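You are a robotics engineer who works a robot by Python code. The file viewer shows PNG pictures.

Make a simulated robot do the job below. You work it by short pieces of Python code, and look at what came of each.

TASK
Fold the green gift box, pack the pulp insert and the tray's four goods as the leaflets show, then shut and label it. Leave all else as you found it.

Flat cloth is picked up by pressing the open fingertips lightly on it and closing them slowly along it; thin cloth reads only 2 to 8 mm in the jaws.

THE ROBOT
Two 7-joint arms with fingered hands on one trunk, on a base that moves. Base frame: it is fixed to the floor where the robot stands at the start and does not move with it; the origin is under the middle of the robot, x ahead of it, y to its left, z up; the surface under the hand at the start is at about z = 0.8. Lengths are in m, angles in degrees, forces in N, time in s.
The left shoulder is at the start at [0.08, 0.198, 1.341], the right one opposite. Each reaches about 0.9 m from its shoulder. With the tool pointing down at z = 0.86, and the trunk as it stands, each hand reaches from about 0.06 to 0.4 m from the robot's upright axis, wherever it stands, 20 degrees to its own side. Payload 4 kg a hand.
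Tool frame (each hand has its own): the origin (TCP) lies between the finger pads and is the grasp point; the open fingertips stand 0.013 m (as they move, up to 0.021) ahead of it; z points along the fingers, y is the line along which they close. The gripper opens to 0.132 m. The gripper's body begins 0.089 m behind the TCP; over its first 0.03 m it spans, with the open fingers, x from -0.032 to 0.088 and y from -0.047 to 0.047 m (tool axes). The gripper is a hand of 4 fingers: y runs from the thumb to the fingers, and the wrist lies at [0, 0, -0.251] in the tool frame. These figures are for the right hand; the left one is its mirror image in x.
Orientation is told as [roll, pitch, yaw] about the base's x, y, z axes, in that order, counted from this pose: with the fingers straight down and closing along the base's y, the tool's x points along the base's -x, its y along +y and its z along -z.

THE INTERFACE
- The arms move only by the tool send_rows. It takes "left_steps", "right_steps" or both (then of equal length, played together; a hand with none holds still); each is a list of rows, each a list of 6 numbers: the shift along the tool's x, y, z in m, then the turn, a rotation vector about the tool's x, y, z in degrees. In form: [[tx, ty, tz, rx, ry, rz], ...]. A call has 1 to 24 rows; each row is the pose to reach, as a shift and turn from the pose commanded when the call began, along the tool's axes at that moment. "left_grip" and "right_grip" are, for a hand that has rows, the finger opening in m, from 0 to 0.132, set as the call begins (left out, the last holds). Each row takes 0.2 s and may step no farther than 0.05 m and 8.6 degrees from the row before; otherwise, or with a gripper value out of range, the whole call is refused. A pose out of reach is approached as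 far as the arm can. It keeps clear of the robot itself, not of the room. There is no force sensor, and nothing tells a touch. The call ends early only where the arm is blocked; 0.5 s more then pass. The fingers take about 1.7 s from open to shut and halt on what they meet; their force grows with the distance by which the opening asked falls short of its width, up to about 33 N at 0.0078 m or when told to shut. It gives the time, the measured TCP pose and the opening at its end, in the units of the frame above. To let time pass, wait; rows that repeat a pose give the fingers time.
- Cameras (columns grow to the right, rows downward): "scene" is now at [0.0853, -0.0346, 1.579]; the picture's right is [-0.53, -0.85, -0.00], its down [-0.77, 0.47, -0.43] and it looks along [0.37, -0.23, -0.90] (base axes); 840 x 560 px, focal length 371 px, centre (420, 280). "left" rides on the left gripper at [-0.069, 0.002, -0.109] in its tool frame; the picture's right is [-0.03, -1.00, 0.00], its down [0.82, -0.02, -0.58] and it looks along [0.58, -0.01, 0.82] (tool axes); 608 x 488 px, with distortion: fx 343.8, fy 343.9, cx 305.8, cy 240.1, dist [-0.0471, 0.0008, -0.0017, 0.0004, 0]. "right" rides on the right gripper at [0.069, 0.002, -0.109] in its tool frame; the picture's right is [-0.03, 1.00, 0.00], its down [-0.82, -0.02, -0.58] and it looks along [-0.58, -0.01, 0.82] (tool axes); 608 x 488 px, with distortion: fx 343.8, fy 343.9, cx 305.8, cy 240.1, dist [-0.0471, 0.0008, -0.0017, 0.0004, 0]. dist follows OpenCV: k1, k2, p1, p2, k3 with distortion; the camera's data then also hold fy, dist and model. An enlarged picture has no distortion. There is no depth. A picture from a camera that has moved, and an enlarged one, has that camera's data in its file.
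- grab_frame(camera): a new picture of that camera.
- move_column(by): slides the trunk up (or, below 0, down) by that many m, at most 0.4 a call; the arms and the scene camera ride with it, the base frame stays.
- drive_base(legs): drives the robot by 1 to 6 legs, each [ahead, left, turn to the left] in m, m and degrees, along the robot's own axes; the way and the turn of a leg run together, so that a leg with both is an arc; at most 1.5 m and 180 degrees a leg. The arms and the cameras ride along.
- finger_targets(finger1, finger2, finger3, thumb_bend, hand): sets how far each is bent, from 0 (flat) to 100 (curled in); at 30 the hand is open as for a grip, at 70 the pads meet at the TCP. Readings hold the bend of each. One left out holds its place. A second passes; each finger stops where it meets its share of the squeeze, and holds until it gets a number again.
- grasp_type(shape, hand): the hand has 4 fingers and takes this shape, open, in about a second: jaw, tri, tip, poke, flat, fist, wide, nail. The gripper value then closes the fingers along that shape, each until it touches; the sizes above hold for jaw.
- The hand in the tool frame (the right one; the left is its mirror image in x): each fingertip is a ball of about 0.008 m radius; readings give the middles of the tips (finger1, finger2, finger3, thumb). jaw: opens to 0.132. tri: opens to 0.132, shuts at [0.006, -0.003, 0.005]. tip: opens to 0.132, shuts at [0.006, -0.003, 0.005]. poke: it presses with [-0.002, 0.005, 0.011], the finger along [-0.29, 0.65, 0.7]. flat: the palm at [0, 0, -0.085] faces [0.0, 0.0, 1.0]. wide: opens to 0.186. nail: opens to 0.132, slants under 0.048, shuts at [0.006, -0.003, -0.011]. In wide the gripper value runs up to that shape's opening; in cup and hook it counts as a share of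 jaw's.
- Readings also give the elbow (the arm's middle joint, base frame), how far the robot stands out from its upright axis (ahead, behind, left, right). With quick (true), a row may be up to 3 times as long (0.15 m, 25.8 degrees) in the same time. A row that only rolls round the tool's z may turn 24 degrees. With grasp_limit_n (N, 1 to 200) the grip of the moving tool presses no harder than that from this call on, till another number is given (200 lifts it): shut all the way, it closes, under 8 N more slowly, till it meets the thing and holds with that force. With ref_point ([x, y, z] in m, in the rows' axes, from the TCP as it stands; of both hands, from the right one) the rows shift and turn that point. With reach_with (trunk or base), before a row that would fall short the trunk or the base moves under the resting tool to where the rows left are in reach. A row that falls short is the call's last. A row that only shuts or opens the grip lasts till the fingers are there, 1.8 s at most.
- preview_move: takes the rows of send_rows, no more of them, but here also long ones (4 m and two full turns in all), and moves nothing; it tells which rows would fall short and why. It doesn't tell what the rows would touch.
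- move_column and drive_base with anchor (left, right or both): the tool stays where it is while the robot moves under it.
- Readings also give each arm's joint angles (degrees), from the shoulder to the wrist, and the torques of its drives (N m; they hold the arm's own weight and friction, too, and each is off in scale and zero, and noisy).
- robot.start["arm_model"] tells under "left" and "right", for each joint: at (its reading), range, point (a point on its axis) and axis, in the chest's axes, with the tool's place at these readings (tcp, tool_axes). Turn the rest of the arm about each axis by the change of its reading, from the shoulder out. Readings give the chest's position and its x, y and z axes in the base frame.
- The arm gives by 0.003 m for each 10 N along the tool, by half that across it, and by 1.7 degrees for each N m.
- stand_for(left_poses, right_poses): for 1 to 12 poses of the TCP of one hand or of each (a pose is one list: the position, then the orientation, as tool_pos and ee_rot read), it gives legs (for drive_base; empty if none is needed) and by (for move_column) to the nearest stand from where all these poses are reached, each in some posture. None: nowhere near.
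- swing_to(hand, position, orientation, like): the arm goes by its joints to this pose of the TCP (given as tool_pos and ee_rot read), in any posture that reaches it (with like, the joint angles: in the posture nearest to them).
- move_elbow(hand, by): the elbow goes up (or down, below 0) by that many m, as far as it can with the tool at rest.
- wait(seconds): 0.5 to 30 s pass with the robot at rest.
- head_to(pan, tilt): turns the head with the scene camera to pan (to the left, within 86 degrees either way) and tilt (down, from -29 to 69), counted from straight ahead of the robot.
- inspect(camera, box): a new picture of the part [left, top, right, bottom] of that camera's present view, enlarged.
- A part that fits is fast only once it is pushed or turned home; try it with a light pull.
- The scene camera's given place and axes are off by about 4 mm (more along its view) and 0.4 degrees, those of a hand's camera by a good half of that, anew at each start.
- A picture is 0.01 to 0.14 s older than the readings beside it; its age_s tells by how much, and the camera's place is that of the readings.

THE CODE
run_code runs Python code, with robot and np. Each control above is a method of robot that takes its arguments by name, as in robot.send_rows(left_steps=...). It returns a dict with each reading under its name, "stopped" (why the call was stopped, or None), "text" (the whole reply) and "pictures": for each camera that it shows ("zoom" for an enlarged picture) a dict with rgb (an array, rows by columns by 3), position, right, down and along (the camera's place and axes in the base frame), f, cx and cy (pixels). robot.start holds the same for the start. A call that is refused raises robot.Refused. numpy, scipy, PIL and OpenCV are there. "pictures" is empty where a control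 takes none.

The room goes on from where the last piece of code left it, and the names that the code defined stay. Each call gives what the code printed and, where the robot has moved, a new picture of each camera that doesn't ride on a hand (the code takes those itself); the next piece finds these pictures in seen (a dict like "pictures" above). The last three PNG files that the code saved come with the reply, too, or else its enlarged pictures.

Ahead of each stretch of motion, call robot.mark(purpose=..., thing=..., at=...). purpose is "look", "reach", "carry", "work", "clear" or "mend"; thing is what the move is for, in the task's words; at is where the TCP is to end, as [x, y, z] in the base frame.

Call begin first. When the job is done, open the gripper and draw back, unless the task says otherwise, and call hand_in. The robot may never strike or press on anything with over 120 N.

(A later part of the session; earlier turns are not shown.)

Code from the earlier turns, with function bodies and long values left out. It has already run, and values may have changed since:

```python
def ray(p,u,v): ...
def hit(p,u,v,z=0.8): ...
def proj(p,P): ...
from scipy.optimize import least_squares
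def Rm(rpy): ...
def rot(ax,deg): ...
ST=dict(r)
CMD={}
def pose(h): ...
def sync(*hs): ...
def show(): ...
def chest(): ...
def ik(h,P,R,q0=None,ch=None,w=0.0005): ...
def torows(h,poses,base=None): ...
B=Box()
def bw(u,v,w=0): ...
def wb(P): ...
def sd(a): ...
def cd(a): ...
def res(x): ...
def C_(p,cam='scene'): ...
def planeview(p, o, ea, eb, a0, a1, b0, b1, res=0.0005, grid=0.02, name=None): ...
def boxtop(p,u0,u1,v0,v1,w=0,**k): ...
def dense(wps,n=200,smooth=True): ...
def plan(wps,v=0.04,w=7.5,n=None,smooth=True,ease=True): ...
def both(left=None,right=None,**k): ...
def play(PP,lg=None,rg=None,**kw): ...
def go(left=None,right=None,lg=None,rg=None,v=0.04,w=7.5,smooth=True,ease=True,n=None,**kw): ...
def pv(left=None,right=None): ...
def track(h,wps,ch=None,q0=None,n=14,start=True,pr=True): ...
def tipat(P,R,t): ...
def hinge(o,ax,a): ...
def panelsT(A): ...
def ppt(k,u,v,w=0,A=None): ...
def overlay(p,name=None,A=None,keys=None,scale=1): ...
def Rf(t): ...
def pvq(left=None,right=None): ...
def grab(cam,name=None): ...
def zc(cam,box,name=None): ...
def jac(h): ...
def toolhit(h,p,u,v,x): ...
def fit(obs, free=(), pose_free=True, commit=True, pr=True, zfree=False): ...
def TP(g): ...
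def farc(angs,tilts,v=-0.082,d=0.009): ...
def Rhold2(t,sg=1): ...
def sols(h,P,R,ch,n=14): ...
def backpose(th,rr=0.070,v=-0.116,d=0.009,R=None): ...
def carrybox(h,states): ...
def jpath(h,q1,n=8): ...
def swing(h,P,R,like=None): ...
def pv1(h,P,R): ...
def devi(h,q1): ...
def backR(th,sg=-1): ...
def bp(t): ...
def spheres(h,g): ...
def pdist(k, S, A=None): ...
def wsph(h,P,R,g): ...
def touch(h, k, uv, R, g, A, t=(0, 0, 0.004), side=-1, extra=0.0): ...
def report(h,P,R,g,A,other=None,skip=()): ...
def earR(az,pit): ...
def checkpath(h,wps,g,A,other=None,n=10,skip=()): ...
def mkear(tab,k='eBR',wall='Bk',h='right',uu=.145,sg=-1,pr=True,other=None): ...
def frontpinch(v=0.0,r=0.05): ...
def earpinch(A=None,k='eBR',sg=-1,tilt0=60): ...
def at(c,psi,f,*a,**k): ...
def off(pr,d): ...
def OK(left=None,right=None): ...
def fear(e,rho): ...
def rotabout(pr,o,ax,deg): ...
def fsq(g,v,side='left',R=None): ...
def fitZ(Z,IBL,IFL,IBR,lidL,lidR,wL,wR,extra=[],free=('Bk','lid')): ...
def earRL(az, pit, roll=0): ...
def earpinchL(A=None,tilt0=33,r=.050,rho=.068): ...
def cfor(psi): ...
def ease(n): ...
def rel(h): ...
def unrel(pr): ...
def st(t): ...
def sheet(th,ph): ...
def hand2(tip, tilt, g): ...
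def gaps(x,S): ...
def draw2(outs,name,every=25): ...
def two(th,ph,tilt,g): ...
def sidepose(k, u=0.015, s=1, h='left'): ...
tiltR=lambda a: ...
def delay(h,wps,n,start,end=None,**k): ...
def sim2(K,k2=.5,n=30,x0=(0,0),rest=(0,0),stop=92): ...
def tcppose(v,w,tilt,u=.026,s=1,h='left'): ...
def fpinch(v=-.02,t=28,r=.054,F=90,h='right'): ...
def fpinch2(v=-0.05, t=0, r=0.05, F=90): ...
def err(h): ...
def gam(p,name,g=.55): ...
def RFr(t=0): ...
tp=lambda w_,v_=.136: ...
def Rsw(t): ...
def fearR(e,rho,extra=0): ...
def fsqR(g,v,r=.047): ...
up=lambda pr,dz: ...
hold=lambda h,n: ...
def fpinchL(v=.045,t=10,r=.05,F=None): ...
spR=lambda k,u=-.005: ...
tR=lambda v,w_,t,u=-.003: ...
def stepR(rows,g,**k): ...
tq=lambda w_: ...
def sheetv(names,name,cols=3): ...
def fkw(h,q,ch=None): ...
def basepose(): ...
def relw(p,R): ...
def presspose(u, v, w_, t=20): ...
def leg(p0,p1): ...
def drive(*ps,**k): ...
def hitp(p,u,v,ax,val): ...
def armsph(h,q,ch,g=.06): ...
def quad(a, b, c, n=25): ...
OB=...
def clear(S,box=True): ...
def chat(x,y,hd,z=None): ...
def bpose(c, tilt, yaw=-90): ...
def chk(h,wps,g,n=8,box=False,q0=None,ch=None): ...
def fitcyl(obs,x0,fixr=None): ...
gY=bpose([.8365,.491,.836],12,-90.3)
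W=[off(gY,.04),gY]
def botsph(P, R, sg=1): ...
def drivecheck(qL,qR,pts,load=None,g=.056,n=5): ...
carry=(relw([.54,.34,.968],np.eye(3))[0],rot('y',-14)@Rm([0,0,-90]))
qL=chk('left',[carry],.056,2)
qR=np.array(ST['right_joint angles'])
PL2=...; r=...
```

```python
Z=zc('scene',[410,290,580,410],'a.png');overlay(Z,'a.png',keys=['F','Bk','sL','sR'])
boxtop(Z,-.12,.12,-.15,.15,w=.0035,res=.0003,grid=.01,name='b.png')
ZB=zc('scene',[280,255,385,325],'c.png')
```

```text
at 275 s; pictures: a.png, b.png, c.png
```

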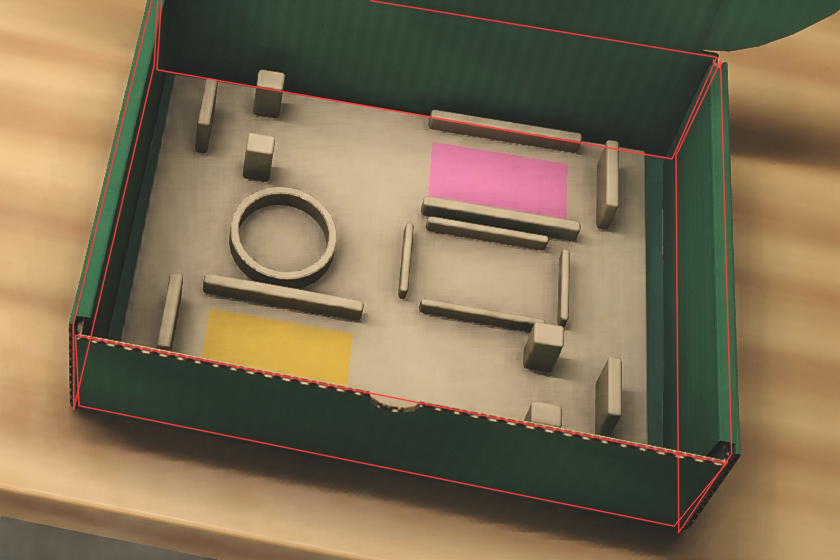

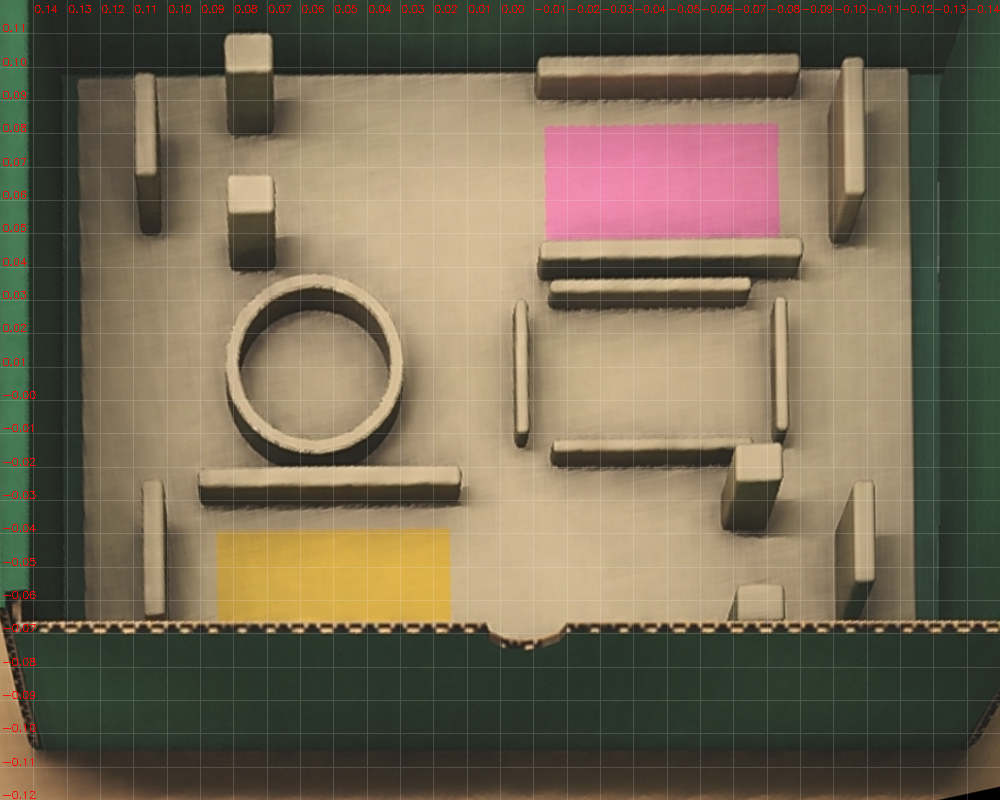

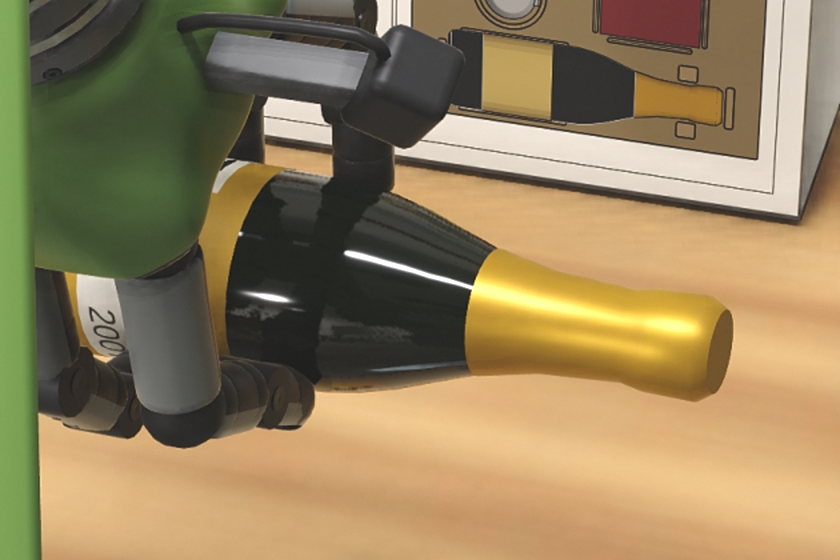

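```python
def inhand(obs,x0=(0,.003,0,0)):
    # cylinder axis in tool frame: y0,z0 at x=0, slopes dy/dx, dz/dx ; obs: (pic,px,r)
    P,R=pose('left')
    def f(x):
        a=P+R@np.array([0,x[0],x[1]]);d=R@np.array([1,x[2],x[3]]);o=[]
        for p,px,r_ in obs:
            c,v=ray(p,*px);n=np.cross(d,v);n/=np.linalg.norm(n);o.append((abs(n@(a-c))-r_)*1000)
        return np.r_[o,x[2]*5,x[3]*5]
    s=least_squares(f,x0,x_scale=[.001,.001,.01,.01]);print(s.x.round(4),s.fun.round(1));return s.x
ax=inhand([(PL2,(229,222),.0278),(PL2,(240,315),.0278),(PL2,(379,225),.0278),(PL2,(363,315),.0278),(ZB,(262,163),.0278),(ZB,(720,352),0)])
def alongx(p,px,ax,off_=(0,0)):
    P,R=pose('left');c,v=ray(p,*px);cl=R.T@(c-P);vl=R.T@v
    a=np.array([0,ax[0]+off_[0],ax[1]+off_[1]]);d=np.array([1,ax[2],ax[3]]);t=np.linalg.lstsq(np.c_[d,-vl],cl-a,rcond=None)[0];return round(t[0],4)
print('neck end',alongx(ZB,(720,352),ax),'base top edge',alongx(PL2,(300,377),ax,(0,-.0268)),'label',alongx(PL2,(302,350),ax,(0,-.0278)),alongx(PL2,(304,245),ax,(0,-.0278)))
```

```text
[ 0.0016  0.0021  0.0018 -0.0009] [ 0.1  0.3  0.   0.1 -0.4  0.1  0.  -0. ]
neck end -0.1282 base top edge 0.0623 label 0.0426 -0.0077
at 275 s; pictures: none, as the robot has not moved
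```

```python
def bplace(mid,tilt,psi,cen,flip=False):
    R=rot('z',psi)@rot('y',-tilt)@Rm([0,0,90 if flip else -90]);return np.array(mid)-R@np.array(cen),R
cenY=[-.031,.0015,.0021];psiI=B.psi+.55
pY=lambda w_,t: bplace(bw(-.0552,0,w_),t,psiI,cenY)
W=[(np.array([.358,-.15,.955]),rot('y',-6)@Rm([0,0,-90.5])),pY(.128,-1),pY(.095,-6),pY(.064,-10)]
q=chk('left',W+[pY(.032,-11)],.0556,8,box=True)
for w_ in W[1:]+[pY(.032,-11)]: print(report('left',*w_,.0556,{}),clear(botsph(*w_))['box'])
if OK(left=W+[pY(.032,-11)]):
    go(left=W,lg=0,v=.028);show()
    PL2=grab('left','b.png');Z=zc('scene',[410,290,580,410],'a.png')
```

```text
0.0000 [0.367 0.026 0.967] [  20.  -14.   85.   41.   48. -123.   23.] {'leaf': 0.199, 'leaf2': 0.379, 'disp': 0.167, 'box': 0.187}
0.0000 [ 0.365 -0.032  0.964] [  12.  -17.   89.   40.   46. -125.   32.] {'leaf': 0.199, 'leaf2': 0.38, 'disp': 0.223, 'box': 0.141}
0.0000 [ 0.362 -0.09   0.96 ] [   4.  -18.   90.   37.   46. -127.   41.] {'leaf': 0.2, 'leaf2': 0.38, 'disp': 0.279, 'box': 0.107}
0.0000 [ 0.358 -0.148  0.955] [  -4.  -16.   91.   33.   45. -128.   50.] {'leaf': 0.211, 'leaf2': 0.38, 'disp': 0.336, 'box': 0.073}
0.0000 [ 0.352 -0.219  0.95 ] [ -13.  -11.   90.   28.   45. -129.   59.] {'leaf': 0.245, 'leaf2': 0.383, 'disp': 0.405, 'box': 0.05}
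0.0000 [ 0.346 -0.292  0.945] [ -22.   -3.   85.   22.   45. -128.   68.] {'leaf': 0.293, 'leaf2': 0.387, 'disp': 0.472, 'box': 0.049}
0.0000 [ 0.342 -0.33   0.934] [ -26.    4.   80.   18.   46. -127.   71.] {'leaf': 0.32, 'leaf2': 0.387, 'disp': 0.481, 'box': 0.039}
0.0000 [ 0.342 -0.331  0.892] [ -25.   12.   68.   14.   47. -125.   69.] {'leaf': 0.306, 'leaf2': 0.367, 'disp': 0.471, 'box': 0.009}
0.0000 [ 0.342 -0.331  0.837] [ -24.   20.   53.   13.   45. -118.   64.] {'leaf': 0.289, 'leaf2': 0.348, 'disp': 0.46, 'box': 0.001}
{} 0.038
{} 0.022
{'F': (0.004, (-0.186, 0.049), 13)} 0.019
{'F': (0.001, (-0.186, 0.049), 17)} 0.001
every row is in reach
left [ 0.3421 -0.3302  0.8693] [-9.9, -0.1, -90.2] grip 0.0475 err [0.0002 0.0006 0.0005] q [-24.0, 15.9, 63.5, 10.3, 46.4, -122.3, 66.4]
right [-0.0524 -1.0169  0.9479] [27.8, 0.0, -167.3] grip 0.0 err [-0.0002  0.0002  0.0002] q [87.9, -24.5, 82.8, 51.4, 35.4, -98.7, 19.9]
base [-0.171, -0.3122, -0.2] chest [-0.172, -0.3151, 1.3131] stopped None t 279.3
at 279 s; pictures: scene, b.png, a.png
```

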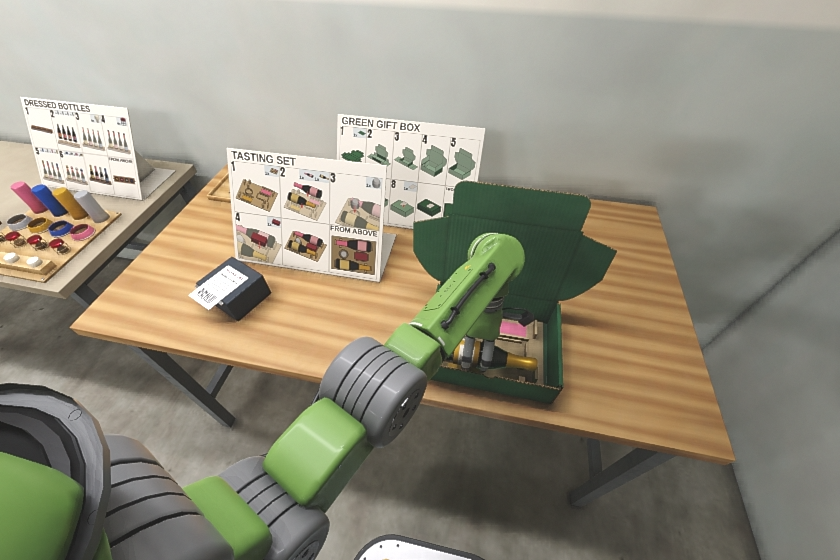

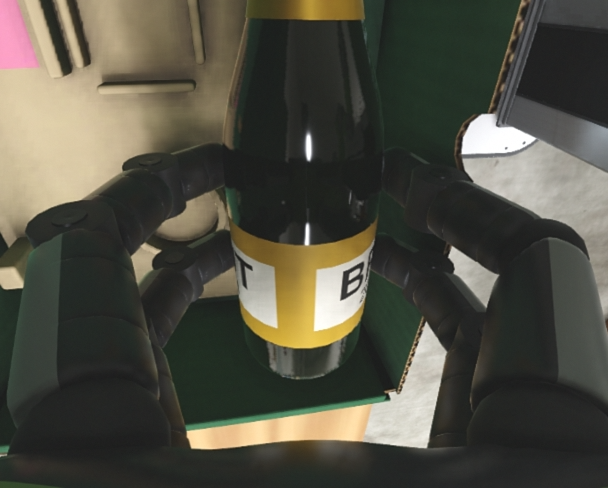

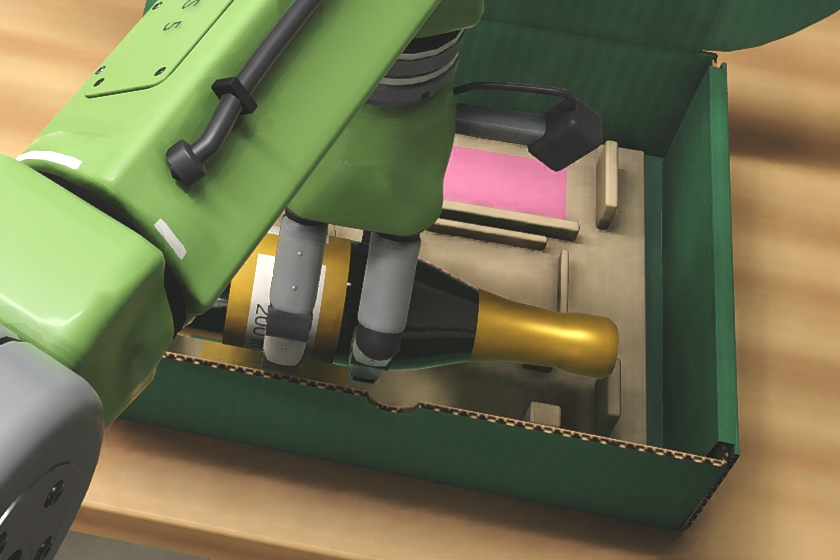

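```python
ne=wb(hit(Z,612,349,.8025+.0645));print('neck end',ne)
nl=[wb(hit(PL2,*px,.8025+.011)) for px in[(99,90),(194,86)]];print('nest left wall top (exp v=-0.0062, u=+0.026..-0.014)',np.round(nl,4))
P,R=pose('left');print('mid',wb(P+R@np.array(cenY)))
```

```text
neck end [-0.0552 -0.0946  0.0645]
nest left wall top (exp v=-0.0062, u=+0.026..-0.014) [[ 0.024  -0.0037  0.011 ]
 [-0.0149 -0.0044  0.011 ]]
mid [-0.0551  0.0006  0.0645]
at 279 s; pictures: none, as the robot has not moved
```

```python
pY=lambda w_,t: bplace(bw(-.0552,-.001,w_),t,psiI,cenY)
play(dict(left=[pY(.057,-10.5),pY(.048,-11),pY(.040,-11.5)]),lg=0);e=pose('left')[0]-CMD['left'][0];print(e,ST['left_joint torques'])
if e[2]<.0035:
    play(dict(left=[pY(.034,-11.5),pY(.0305,-11.5),pY(.0305,-11.5)]),lg=0);e=pose('left')[0]-CMD['left'][0];print(e,ST['left_joint torques'])
P,R=pose('left');print('mid',wb(P+R@np.array(cenY)))
PL2=grab('left','b.png');Z=zc('scene',[410,290,580,410],'a.png')
```

```text
[0.0005 0.0013 0.0012] [0.64, 25.26, 14.35, 7.68, -0.14, -0.13, 0.16]
[-0.0008  0.0009  0.0049] [0.38, 21.58, 11.4, 6.06, -0.11, 0.83, 0.19]
mid [-0.0561 -0.0002  0.0356]
at 281 s; pictures: scene, b.png, a.png
```

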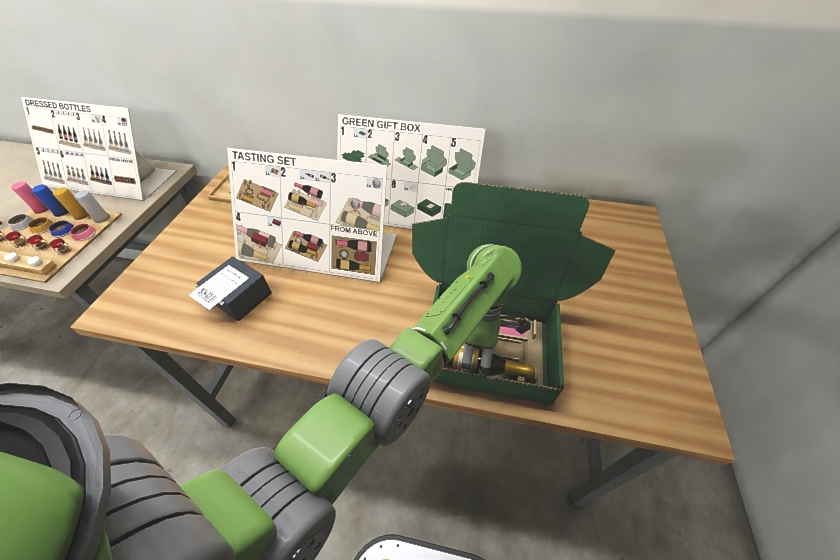

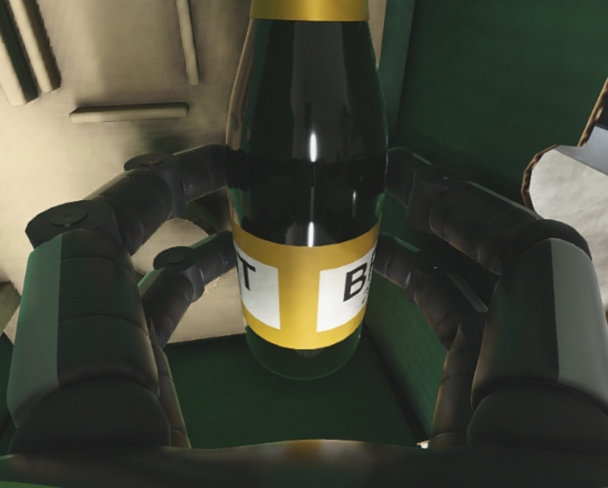

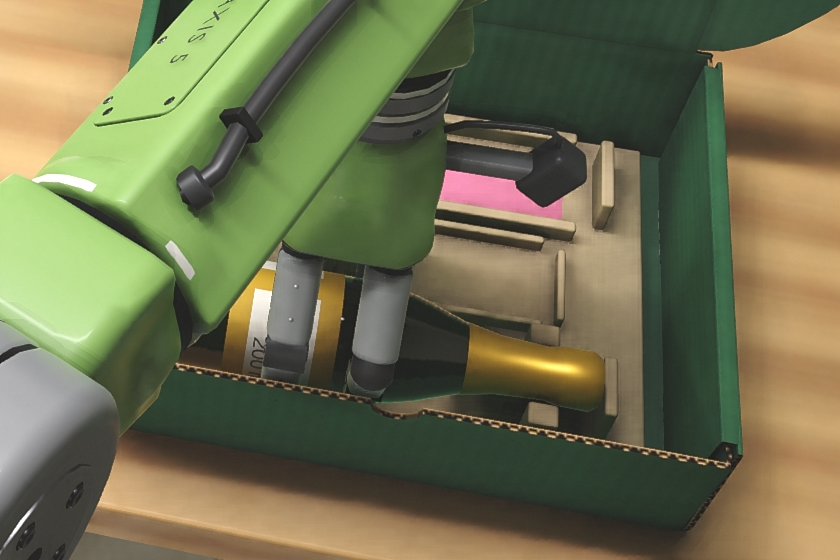

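```python
robot.mark(purpose='clear',thing='yellow bottle',at=[.34,-.33,.93])
p0=pY(.0345,-11.5);p0=(p0[0]+[.0015,0,0],p0[1])
play(dict(left=[p0]*3),lg=.061);print(ST['left_grip_width'],pose('left')[0]-CMD['left'][0])
PL2=grab('left','b.png')
W=[(pY(.06,-11)[0]+[.0015,0,0],pY(.06,-11)[1]),pY(.09,-7),pY(.122,-1)]
go(left=W,lg=.061,v=.02);show()
Z=zc('scene',[410,290,580,410],'a.png');PL3=grab('left','c.png')
```

```text
0.06 [0.0013 0.0011 0.0006]
left [ 0.3417 -0.3313  0.9267] [-1.2, 0.1, -90.0] grip 0.0617 err [0.0001 0.0005 0.0001] q [-26.0, 3.5, 76.3, 22.1, 46.9, -129.0, 72.6]
right [-0.0522 -1.0169  0.948 ] [27.8, 0.0, -167.3] grip 0.0 err [0.     0.0002 0.0003] q [87.8, -24.5, 82.9, 51.4, 35.4, -98.9, 20.1]
base [-0.171, -0.3122, -0.2] chest [-0.172, -0.3144, 1.3123] stopped None t 284.7
at 285 s; pictures: scene, b.png, a.png, c.png
```

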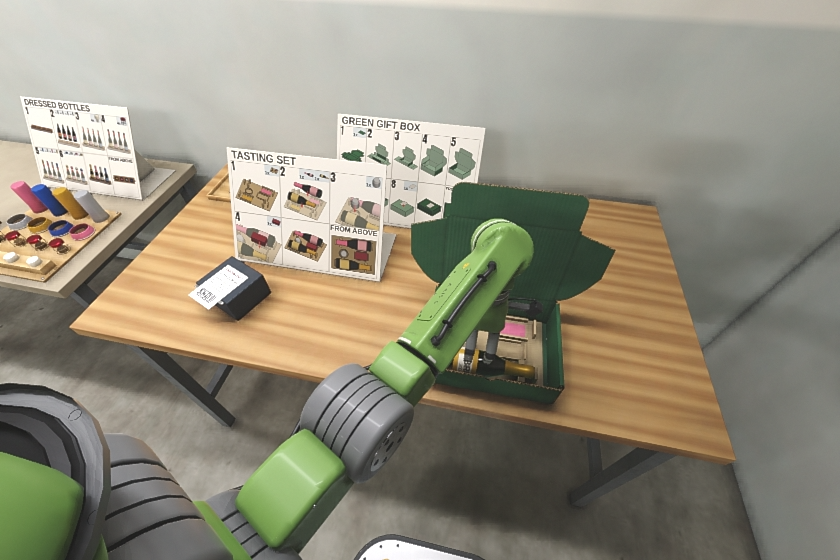

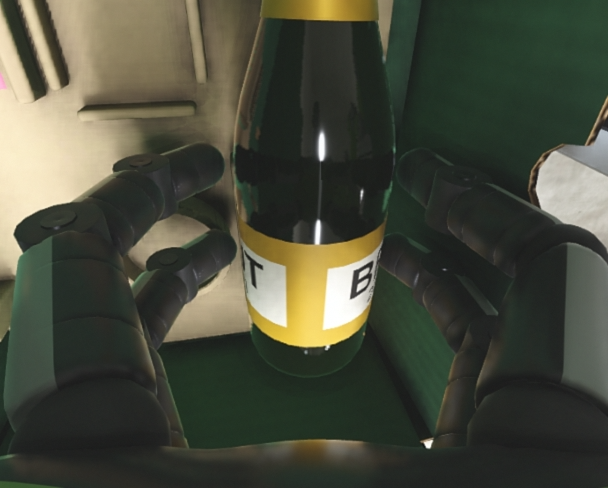

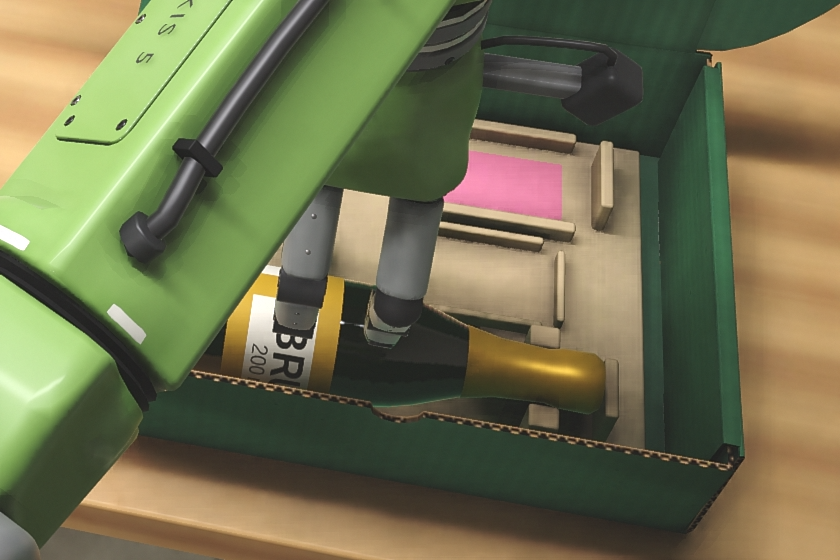

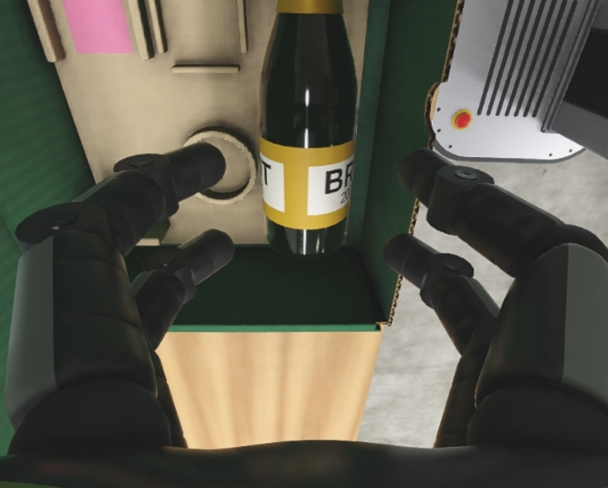

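```python
print(fitcyl.__name__)
def fitcyl(obs,x0,y0=.5,fixr=None):
    def f(x):
        a=np.array([x[0],y0,x[1]]);d=np.array([sd(x[2]),cd(x[2]),0]);o=[]
        for p,px in obs:
            c,r_=ray(p,*px);n=np.cross(d,r_);n/=np.linalg.norm(n);o.append((abs(n@(a-c))-(fixr or x[3]))*1000)
        return np.r_[o,x[2]*.05]
    s=least_squares(f,x0,x_scale=[.001,.001,1,.001]);print(s.x.round(4),s.fun.round(1));return s.x
fitcyl([(PL3,(260,145)),(PL3,(263,205)),(PL3,(355,143)),(PL3,(349,205)),(Z,(338,279)),(Z,(270,266))],[.343,.835,0,.028],-.32,.0278)
trav=(relw([.53,.36,.96],np.eye(3))[0],rot('y',-18)@Rm([0,0,-90]))
W=[(np.array([.35,-.2,.945]),rot('y',-7)@Rm([0,0,-90])),trav]
qL=chk('left',W,.08,3,box=True);drivecheck(qL,qR,[[-.10,.12,0],[.23,.27,0]],g=.08)
if OK(left=W):
    robot.mark(purpose='reach',thing='pink bottle',at=[.934,.491,.837])
    r=go(left=W,lg=.08,v=.04)
    Zy=zc('scene',[410,290,580,410],'a.png')
    if not r['stopped']:
        r=drive([-.10,.12,0],[.23,.27,0]);sync();show();ZT=zc('scene',[330,240,500,353],'b.png')
```

```text
fitcyl
[ 0.3383  0.8354 -0.0195  0.028 ] [ 0.1  0.2 -0.1  0.3 -0.3  0.1 -0. ]
0.0000 [ 0.342 -0.332  0.927] [ -26.    4.   76.   22.   47. -129.   72.] {'leaf': 0.311, 'leaf2': 0.373, 'disp': 0.475, 'box': 0.029}
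0.0000 [ 0.349 -0.21   0.944] [ -13.  -15.   86.   39.   45. -129.   59.] {'leaf': 0.23, 'leaf2': 0.372, 'disp': 0.396, 'box': 0.04}
0.0000 [ 0.356 -0.084  0.954] [   5.  -22.   85.   51.   46. -126.   40.] {'leaf': 0.193, 'leaf2': 0.373, 'disp': 0.272, 'box': 0.111}
0.0000 [0.36  0.046 0.96 ] [  23.  -17.   79.   53.   49. -121.   20.] {'leaf': 0.194, 'leaf2': 0.374, 'disp': 0.146, 'box': 0.204}
[-0.1, 0.12, 0] {'Lleaf': 0.142, 'Ldisp': 0.037}
[0.23, 0.27, 0] {'Lleaf': 0.143, 'Ldisp': 0.086, 'Rbox': 0.05}
every row is in reach
left [0.7642 0.6328 0.9592] [18.1, -0.1, -90.1] grip 0.0773 err [0. 0. 0.] q [23.7, -17.2, 79.4, 52.2, 48.7, -120.7, 19.7]
right [ 0.3516 -0.4319  0.9486] [27.8, -0.1, -167.2] grip 0.0 err [0. 0. 0.] q [87.7, -24.3, 82.8, 51.3, 35.3, -98.8, 20.1]
base [0.2293, 0.2732, -0.2] chest [0.2325, 0.2732, 1.3117] stopped None t 292.6
at 293 s; pictures: scene, a.png, b.png
```

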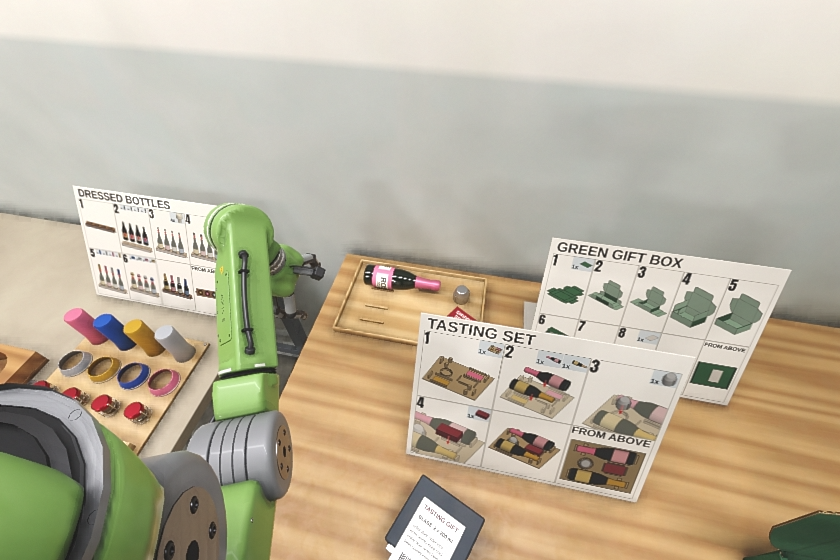

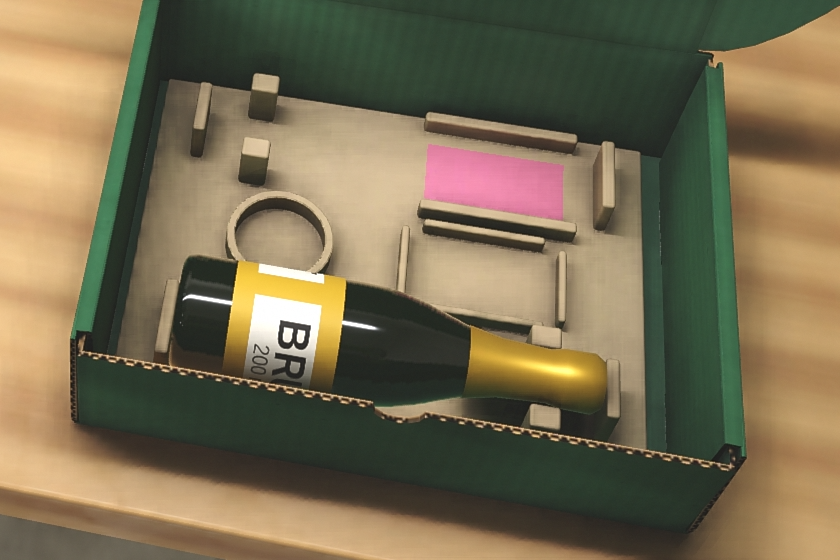

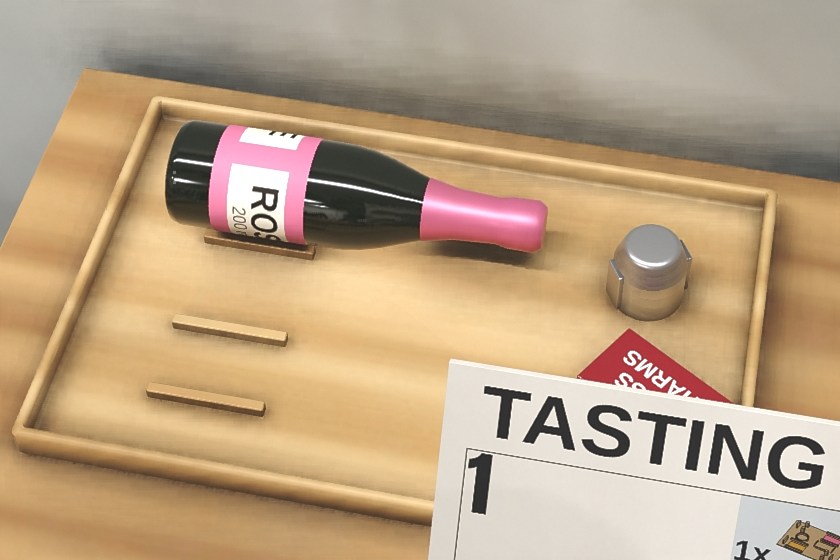

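```python
gP=bpose([.9355,.491,.836],21)
W=[off(gP,.075)]
chk('left',W+[gP],.08,3)
if OK(left=W+[gP]):
    go(left=W,lg=.08,v=.035);show();PLc=grab('left','a.png')
```

```text
0.0000 [0.764 0.633 0.959] [  23.  -17.   79.   52.   49. -121.   20.] {'leaf': 0.185, 'leaf2': 0.403, 'disp': 0.176}
0.0000 [0.841 0.539 0.948] [   9.   -5.   71.   45.   39. -112.   29.] {'leaf': 0.128, 'leaf2': 0.294, 'disp': 0.168}
0.0000 [0.897 0.493 0.918] [   3.    9.   58.   37.   32. -101.   29.] {'leaf': 0.083, 'leaf2': 0.242, 'disp': 0.164}
0.0000 [0.934 0.491 0.839] [  2.  22.  39.  29.  24. -82.  21.] {'leaf': 0.07, 'leaf2': 0.249, 'disp': 0.161}
every row is in reach
left [0.9066 0.4905 0.9084] [20.6, 0.1, -89.9] grip 0.0773 err [-0.0009 -0.0005 -0.0004] q [2.4, 11.3, 56.0, 34.8, 30.5, -97.7, 27.6]
right [ 0.351  -0.4308  0.9474] [27.8, -0.1, -167.3] grip 0.0 err [-0.0006  0.0011 -0.0012] q [87.9, -24.4, 82.8, 51.3, 35.4, -98.8, 20.0]
base [0.2293, 0.2732, -0.2] chest [0.2321, 0.2712, 1.3118] stopped None t 294.4
at 294 s; pictures: scene, a.png
```

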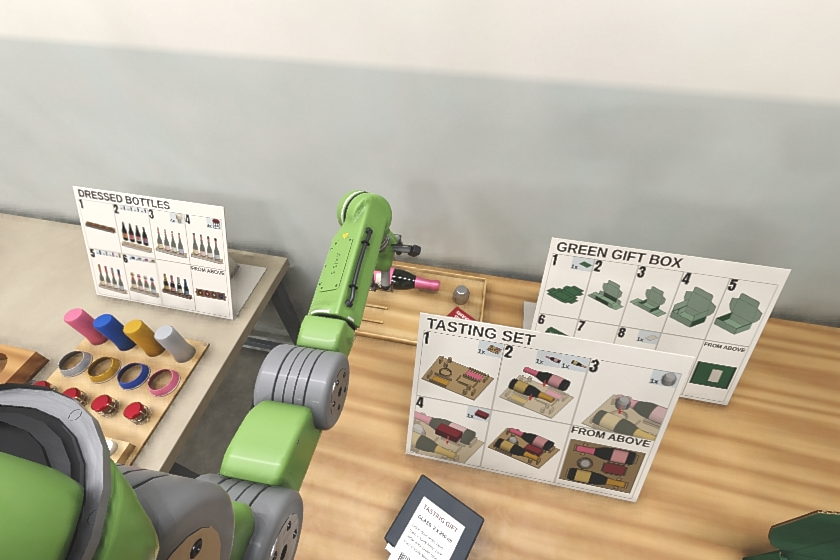

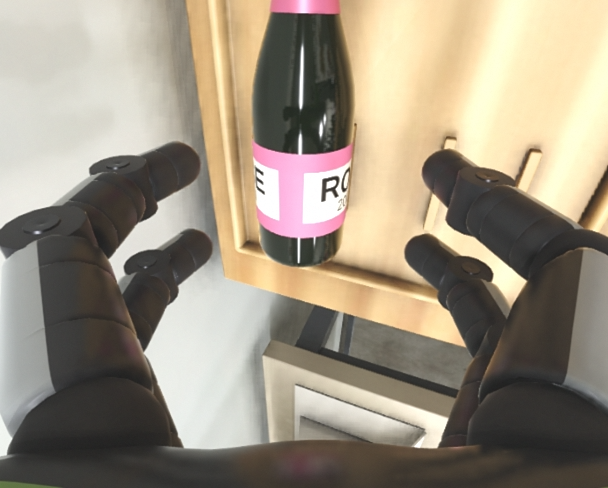

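```python
cp=fitcyl([(PLc,(253,146)),(PLc,(258,218)),(PLc,(352,146)),(PLc,(345,218)),(ZT,(230,125)),(ZT,(320,138)),(ZT,(210,227)),(ZT,(303,243))],[.936,.836,0,.028],.5,.0278)
topv=np.array([cp[0],0,cp[1]])+.0278*np.array([-sd(21),0,cd(21)])
lab=[hit(PLc,*px,topv[2])[1] for px in[(300,238),(302,155)]];print(lab);yb=(lab[0]+.0238+lab[1]+.0741)/2;print('base y',yb)
gP=bpose([cp[0],yb-.066,cp[1]],21,-90-cp[2])
W=[off(gP,.04),gP]
if abs(cp[0]-.9355)<.005 and abs(cp[1]-.836)<.004 and abs(yb-.557)<.005 and OK(left=W):
    go(left=W,lg=.076,v=.018);print(pose('left')[0]-gP[0])
    play(dict(left=[gP]*5),lg=0);print(ST['left_grip_width'],ST['left_fingertips'],pose('left')[0]-gP[0])
    PL1=grab('left','a.png')
    carry=(relw([.54,.34,.968],np.eye(3))[0],rot('y',-14)@Rm([0,0,-90]))
    W=[(gP[0]+[-.004,0,.03],gP[1]),(gP[0]+[-.04,.02,.09],gP[1]),carry]
    if ST['left_grip_width']>.045 and OK(left=W):
        robot.mark(purpose='carry',thing='pink bottle',at=[.458,-.393,.838])
        go(left=W,lg=0,v=.028);show()
        PL2=grab('left','b.png')
```

```text
[ 0.9355  0.8372 -0.2062  0.028 ] [-0.7 -0.8 -0.3 -0.2 -0.2  0.1 -0.8 -0.2 -0. ]
[np.float64(0.5330658694674135), np.float64(0.4842288581871506)]
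base y 0.5575973638272821
every row is in reach
[-0.0006  0.0001 -0.0016]
0.0477 [[-0.0184, 0.0354, 0.0048], [0.0178, 0.0361, 0.0051], [0.0179, -0.0294, 0.0044], [-0.018, -0.0272, 0.0043]] [-0.0004  0.0002 -0.002 ]
every row is in reach
left [0.7691 0.6106 0.9695] [14.1, -0.2, -90.2] grip 0.0473 err [-0.0014 -0.0007  0.0015] q [19.7, -14.4, 83.1, 45.3, 48.9, -125.2, 25.7]
right [ 0.35   -0.4305  0.949 ] [27.8, -0.1, -167.3] grip 0.0 err [-0.0016  0.0014  0.0004] q [87.8, -24.4, 82.8, 51.3, 35.4, -98.8, 20.0]
base [0.2293, 0.2732, -0.2] chest [0.2318, 0.273, 1.312] stopped None t 302.0
at 302 s; pictures: scene, a.png, b.png
```

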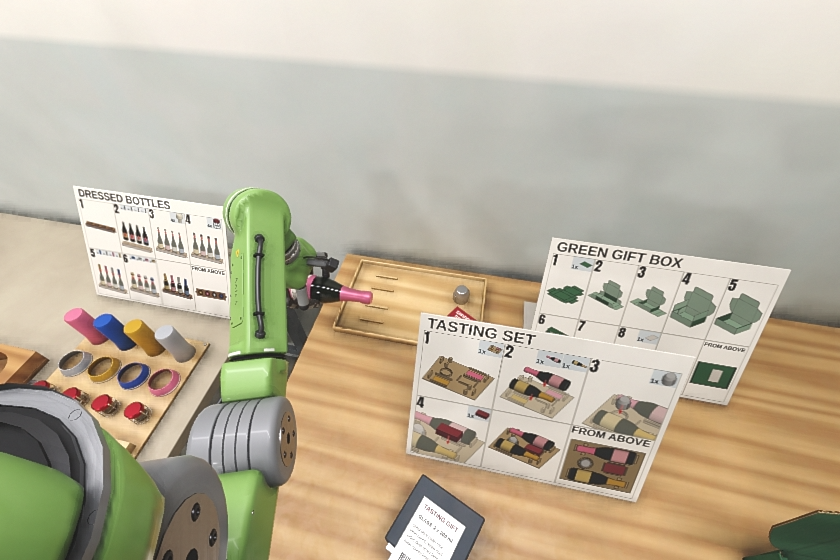

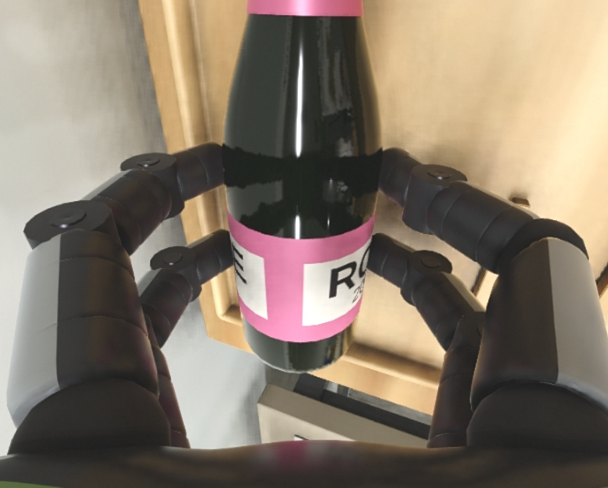

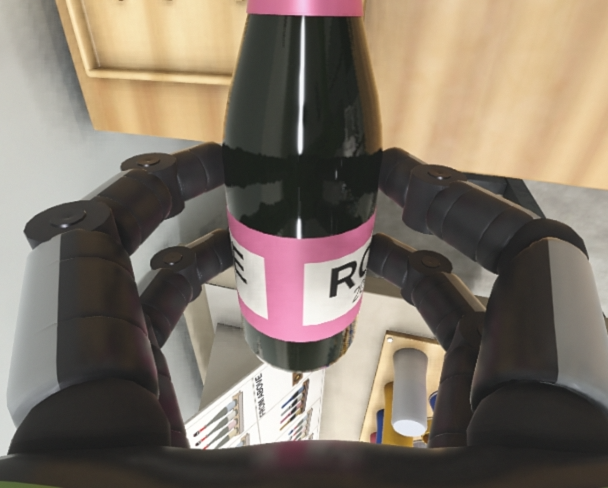

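```python
ZS_=zc('scene',[430,272,500,327],'c.png')
drivecheck(np.array(ST['left_joint angles']),qR,[[-.12,.14,0],[-.17,-.33,0]],botsph)
r=drive([-.12,.14,0],[-.17,-.33,0]);sync();show()
PL2=grab('left');Z=zc('scene',[405,290,575,410]);overlay(Z,'a.png',keys=['F','Bk','sL','sR']);ZB=zc('scene',[280,255,385,325],'b.png')
```

```text
[-0.12, 0.14, 0] {'Lleaf': 0.061, 'Ldisp': 0.056, 'Rbox': 0.049}
[-0.17, -0.33, 0] {'Ldisp': 0.042, 'Lbox': 0.124}
left [0.369  0.0075 0.9675] [14.0, -0.1, -90.0] grip 0.0473 err [0. 0. 0.] q [19.7, -14.3, 83.0, 45.2, 48.8, -125.2, 25.7]
right [-0.0484 -1.037   0.9499] [28.0, -0.1, -167.0] grip 0.0 err [0. 0. 0.] q [87.8, -24.4, 82.8, 51.2, 35.4, -98.8, 20.1]
base [-0.1695, -0.3336, 0.1] chest [-0.1687, -0.3311, 1.3115] stopped None t 307.2
at 307 s; pictures: scene, c.png, a.png, b.png
```

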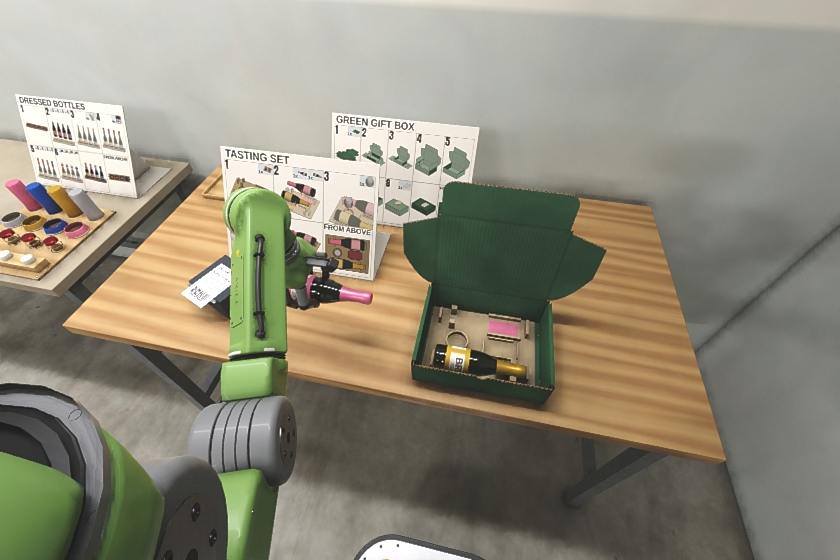

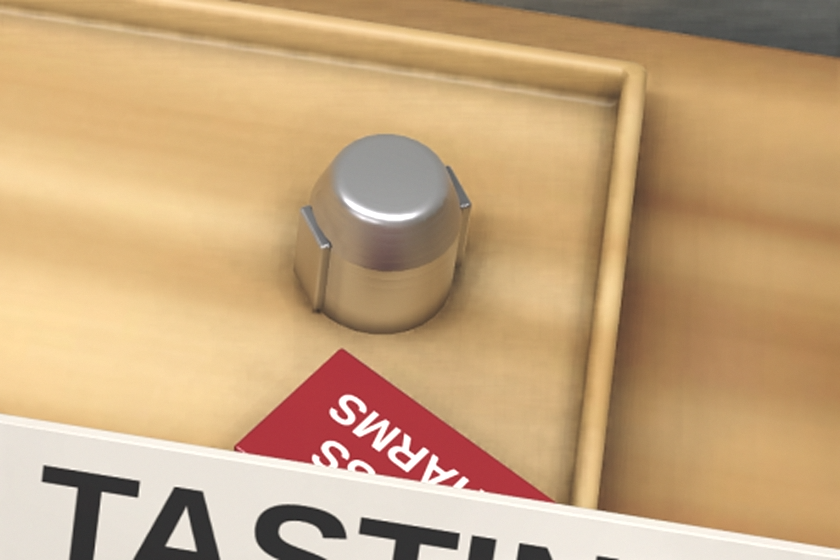

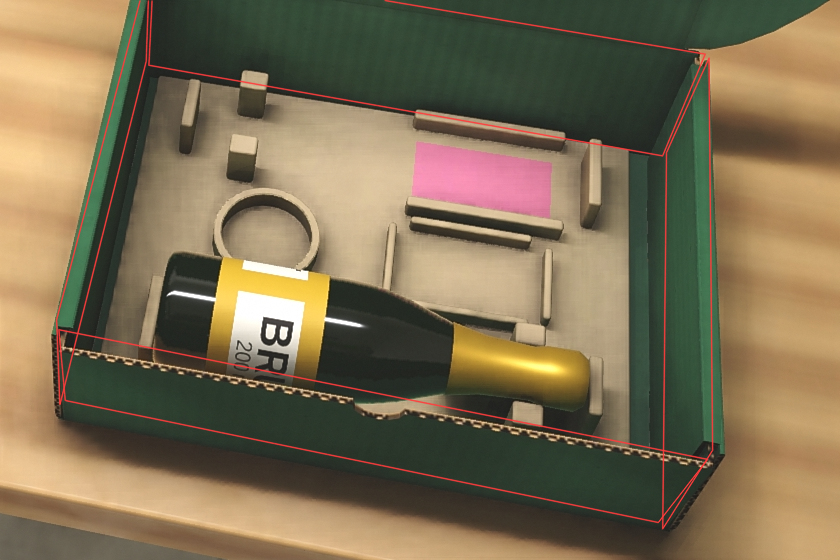

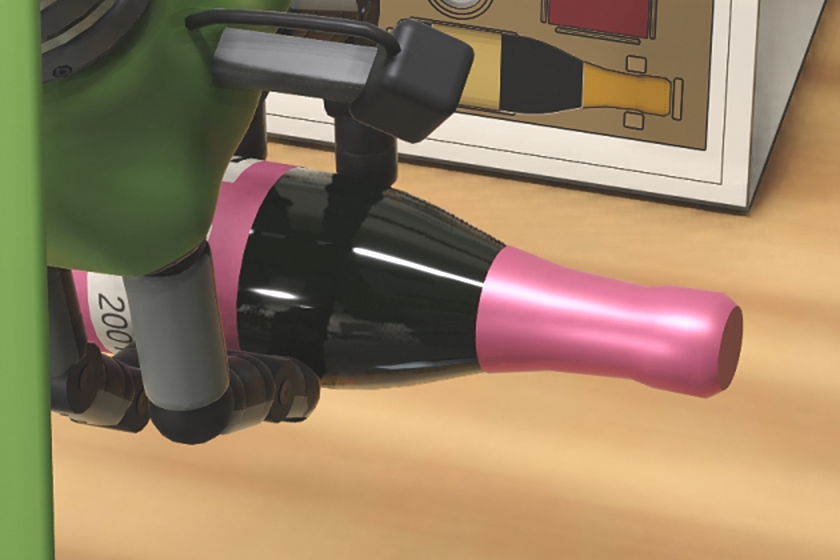

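```python
obs=[(Z,'F',(-.185,.1375,-.001),(62,349)),(Z,'F',(-.185,-.1375,-.001),(711,464)),(Z,'Bk',(.186,-.1375,-.001),(703,55)),(Z,'sL',(-.1035,.1405,-.0025),(57,418)),(Z,'sR',(-.1035,-.1405,-.0025),(671,529)),(Z,'base',(.101,-.131),(648,154)),(Z,'sR',(-.1035,-.2235,-.0025),(724,456)),(Z,'sL',(-.1035,.2235,-.0025),(52,333)),(Z,'base',((.101,.131),(.101,-.131)),(340,101))]
fit(obs,free=('F','Bk'))
boxtop(Z,0,.12,-.15,.15,w=.005,res=.0003,grid=.01,name='b.png')
ax=inhand([(PL2,(228,215),.0278),(PL2,(240,310),.0278),(PL2,(377,218),.0278),(PL2,(361,310),.0278),(ZB,(275,163),.0278),(ZB,(730,349),0)])
print('neck end',alongx(ZB,(730,349),ax),'base top edge',alongx(PL2,(298,372),ax,(0,-.0268)),'label',alongx(PL2,(300,342),ax,(0,-.0278)),alongx(PL2,(302,238),ax,(0,-.0278)))
```

```text
c [ 0.3947 -0.3627  0.8025] psi 0.6 {'F': 84.8, 'Bk': 88.4} res mm [-0.9 -1.1  1.1  0.8 -0.9  0.  -0.3 -0.9  1.2  1.5 -0.7 -0.5  0.2 -1.1  0.4 -0.5 -1.5]
[ 0.0012  0.0054  0.0038 -0.0086] [ 0.4  0.2  0.1  0.1 -0.5  0.   0.  -0. ]
neck end -0.1283 base top edge 0.0632 label 0.0419 -0.0075
at 307 s; pictures: b.png
```

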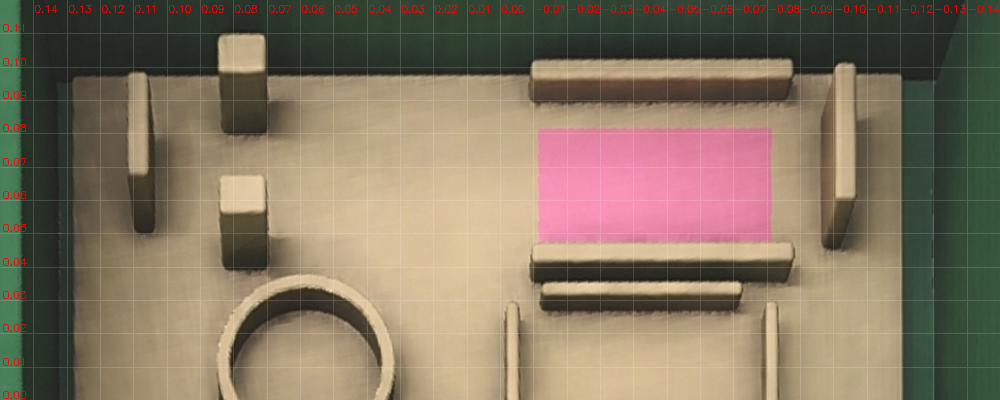

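```python
cenP=[-.031,.0011,.0056]
def pP(u,w_,t,dpsi=-2): 
    R=rot('z',B.psi+dpsi)@rot('y',-t)@Rm([0,0,90])@rot('y',-.4);return bw(u,.0036,w_)-R@np.array(cenP),R
Ry=lambda t,yaw: rot('y',-t)@Rm([0,0,yaw])
W=[(np.array([.355,-.11,.962]),Ry(9,-148)),(np.array([.372,-.26,.955]),Ry(10,-210)),pP(.035,.125,17,0),pP(.05,.09,21,-1),pP(.056,.064,22)]
fin=pP(.06,.036,22)
P_,Rs=dense([CMD['left']]+W+[fin],40);q=np.array(ST['left_joint angles'],float)
for i in range(40):
    R_=Rs[i].as_matrix();q,e=ik('left',P_[i],R_,q)
    if i%3==0: print('%.4f'%e,P_[i].round(3),q.round(0),clear(armsph('left',q,chest(),.0556))['box'],clear(botsph(P_[i],R_))['box'])
print(report('left',*fin,.0556,{}),OK(left=W+[fin]))
```

```text
0.0000 [0.369 0.008 0.968] [  19.  -14.   83.   45.   49. -125.   26.] 0.163 0.121
0.0000 [ 0.362 -0.024  0.966] [  15.  -16.   83.   48.   50. -129.   15.] 0.136 0.095
0.0000 [ 0.358 -0.057  0.964] [  11.  -18.   83.   50.   51. -132.    5.] 0.122 0.077
0.0000 [ 0.355 -0.091  0.963] [   6.  -18.   82.   52.   51. -135.   -4.] 0.103 0.068
0.0000 [ 0.355 -0.126  0.961] [   1.  -17.   80.   53.   52. -137.  -14.] 0.082 0.066
0.0000 [ 0.358 -0.162  0.96 ] [  -4.  -15.   77.   55.   51. -137.  -24.] 0.063 0.059
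0.0000 [ 0.362 -0.2    0.958] [  -9.  -12.   74.   56.   50. -138.  -34.] 0.056 0.043
0.0000 [ 0.368 -0.237  0.957] [ -14.   -8.   70.   56.   49. -138.  -45.] 0.06 0.036
0.0000 [ 0.375 -0.273  0.954] [ -19.   -3.   65.   56.   47. -137.  -56.] 0.056 0.036
0.0000 [ 0.386 -0.315  0.951] [ -24.    3.   58.   55.   43. -134.  -69.] 0.065 0.032
0.0000 [ 0.401 -0.356  0.947] [ -28.   11.   50.   54.   38. -129.  -84.] 0.049 0.037
0.0000 [ 0.418 -0.384  0.94 ] [ -30.   17.   43.   52.   33. -123. -100.] 0.034 0.044
0.0000 [ 0.439 -0.39   0.913] [ -30.   19.   36.   53.   26. -112. -115.] 0.017 0.03
0.0000 [ 0.453 -0.389  0.844] [ -30.   22.   26.   50.   17.  -94. -123.] 0.002 0.008
left hand would fall short: row 23, 24 (row 23: joint 4, 7 at its end (1 is at the shoulder); short by 0.006 m and 58.0 degrees; another posture of the arm reaches the last pose; with reach_with the robot looks for a place from which the rows are in reach)
{'Bk': (0.002, (0.177, -0.011), 36), 'lid': (0.003, (0.184, -0.011), 37)} False
at 307 s; pictures: scene
```

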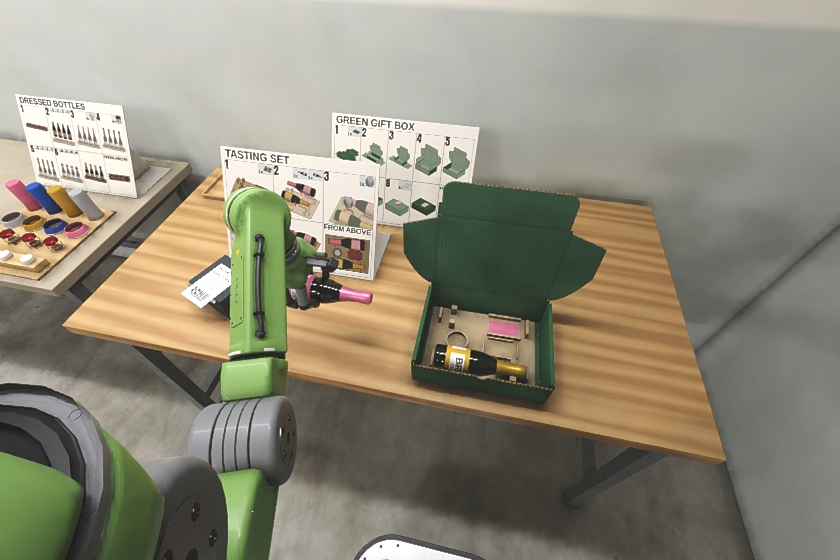

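```python
_torows0=torows
def torows(h,ps):
    rows=[list(r) for r in _torows0(h,ps)];prev=np.zeros(3)
    for r in rows:
        v=np.array(r[3:]);a=np.linalg.norm(v)
        if a>1e-6:
            alt=v/a*(a-360)
            if np.linalg.norm(alt-prev)<np.linalg.norm(v-prev): v=alt
        r[3:]=[float(x) for x in v];prev=v
    return rows
print(OK(left=W+[fin]))
```

```text
every row is in reach
True
at 307 s; pictures: scene
```

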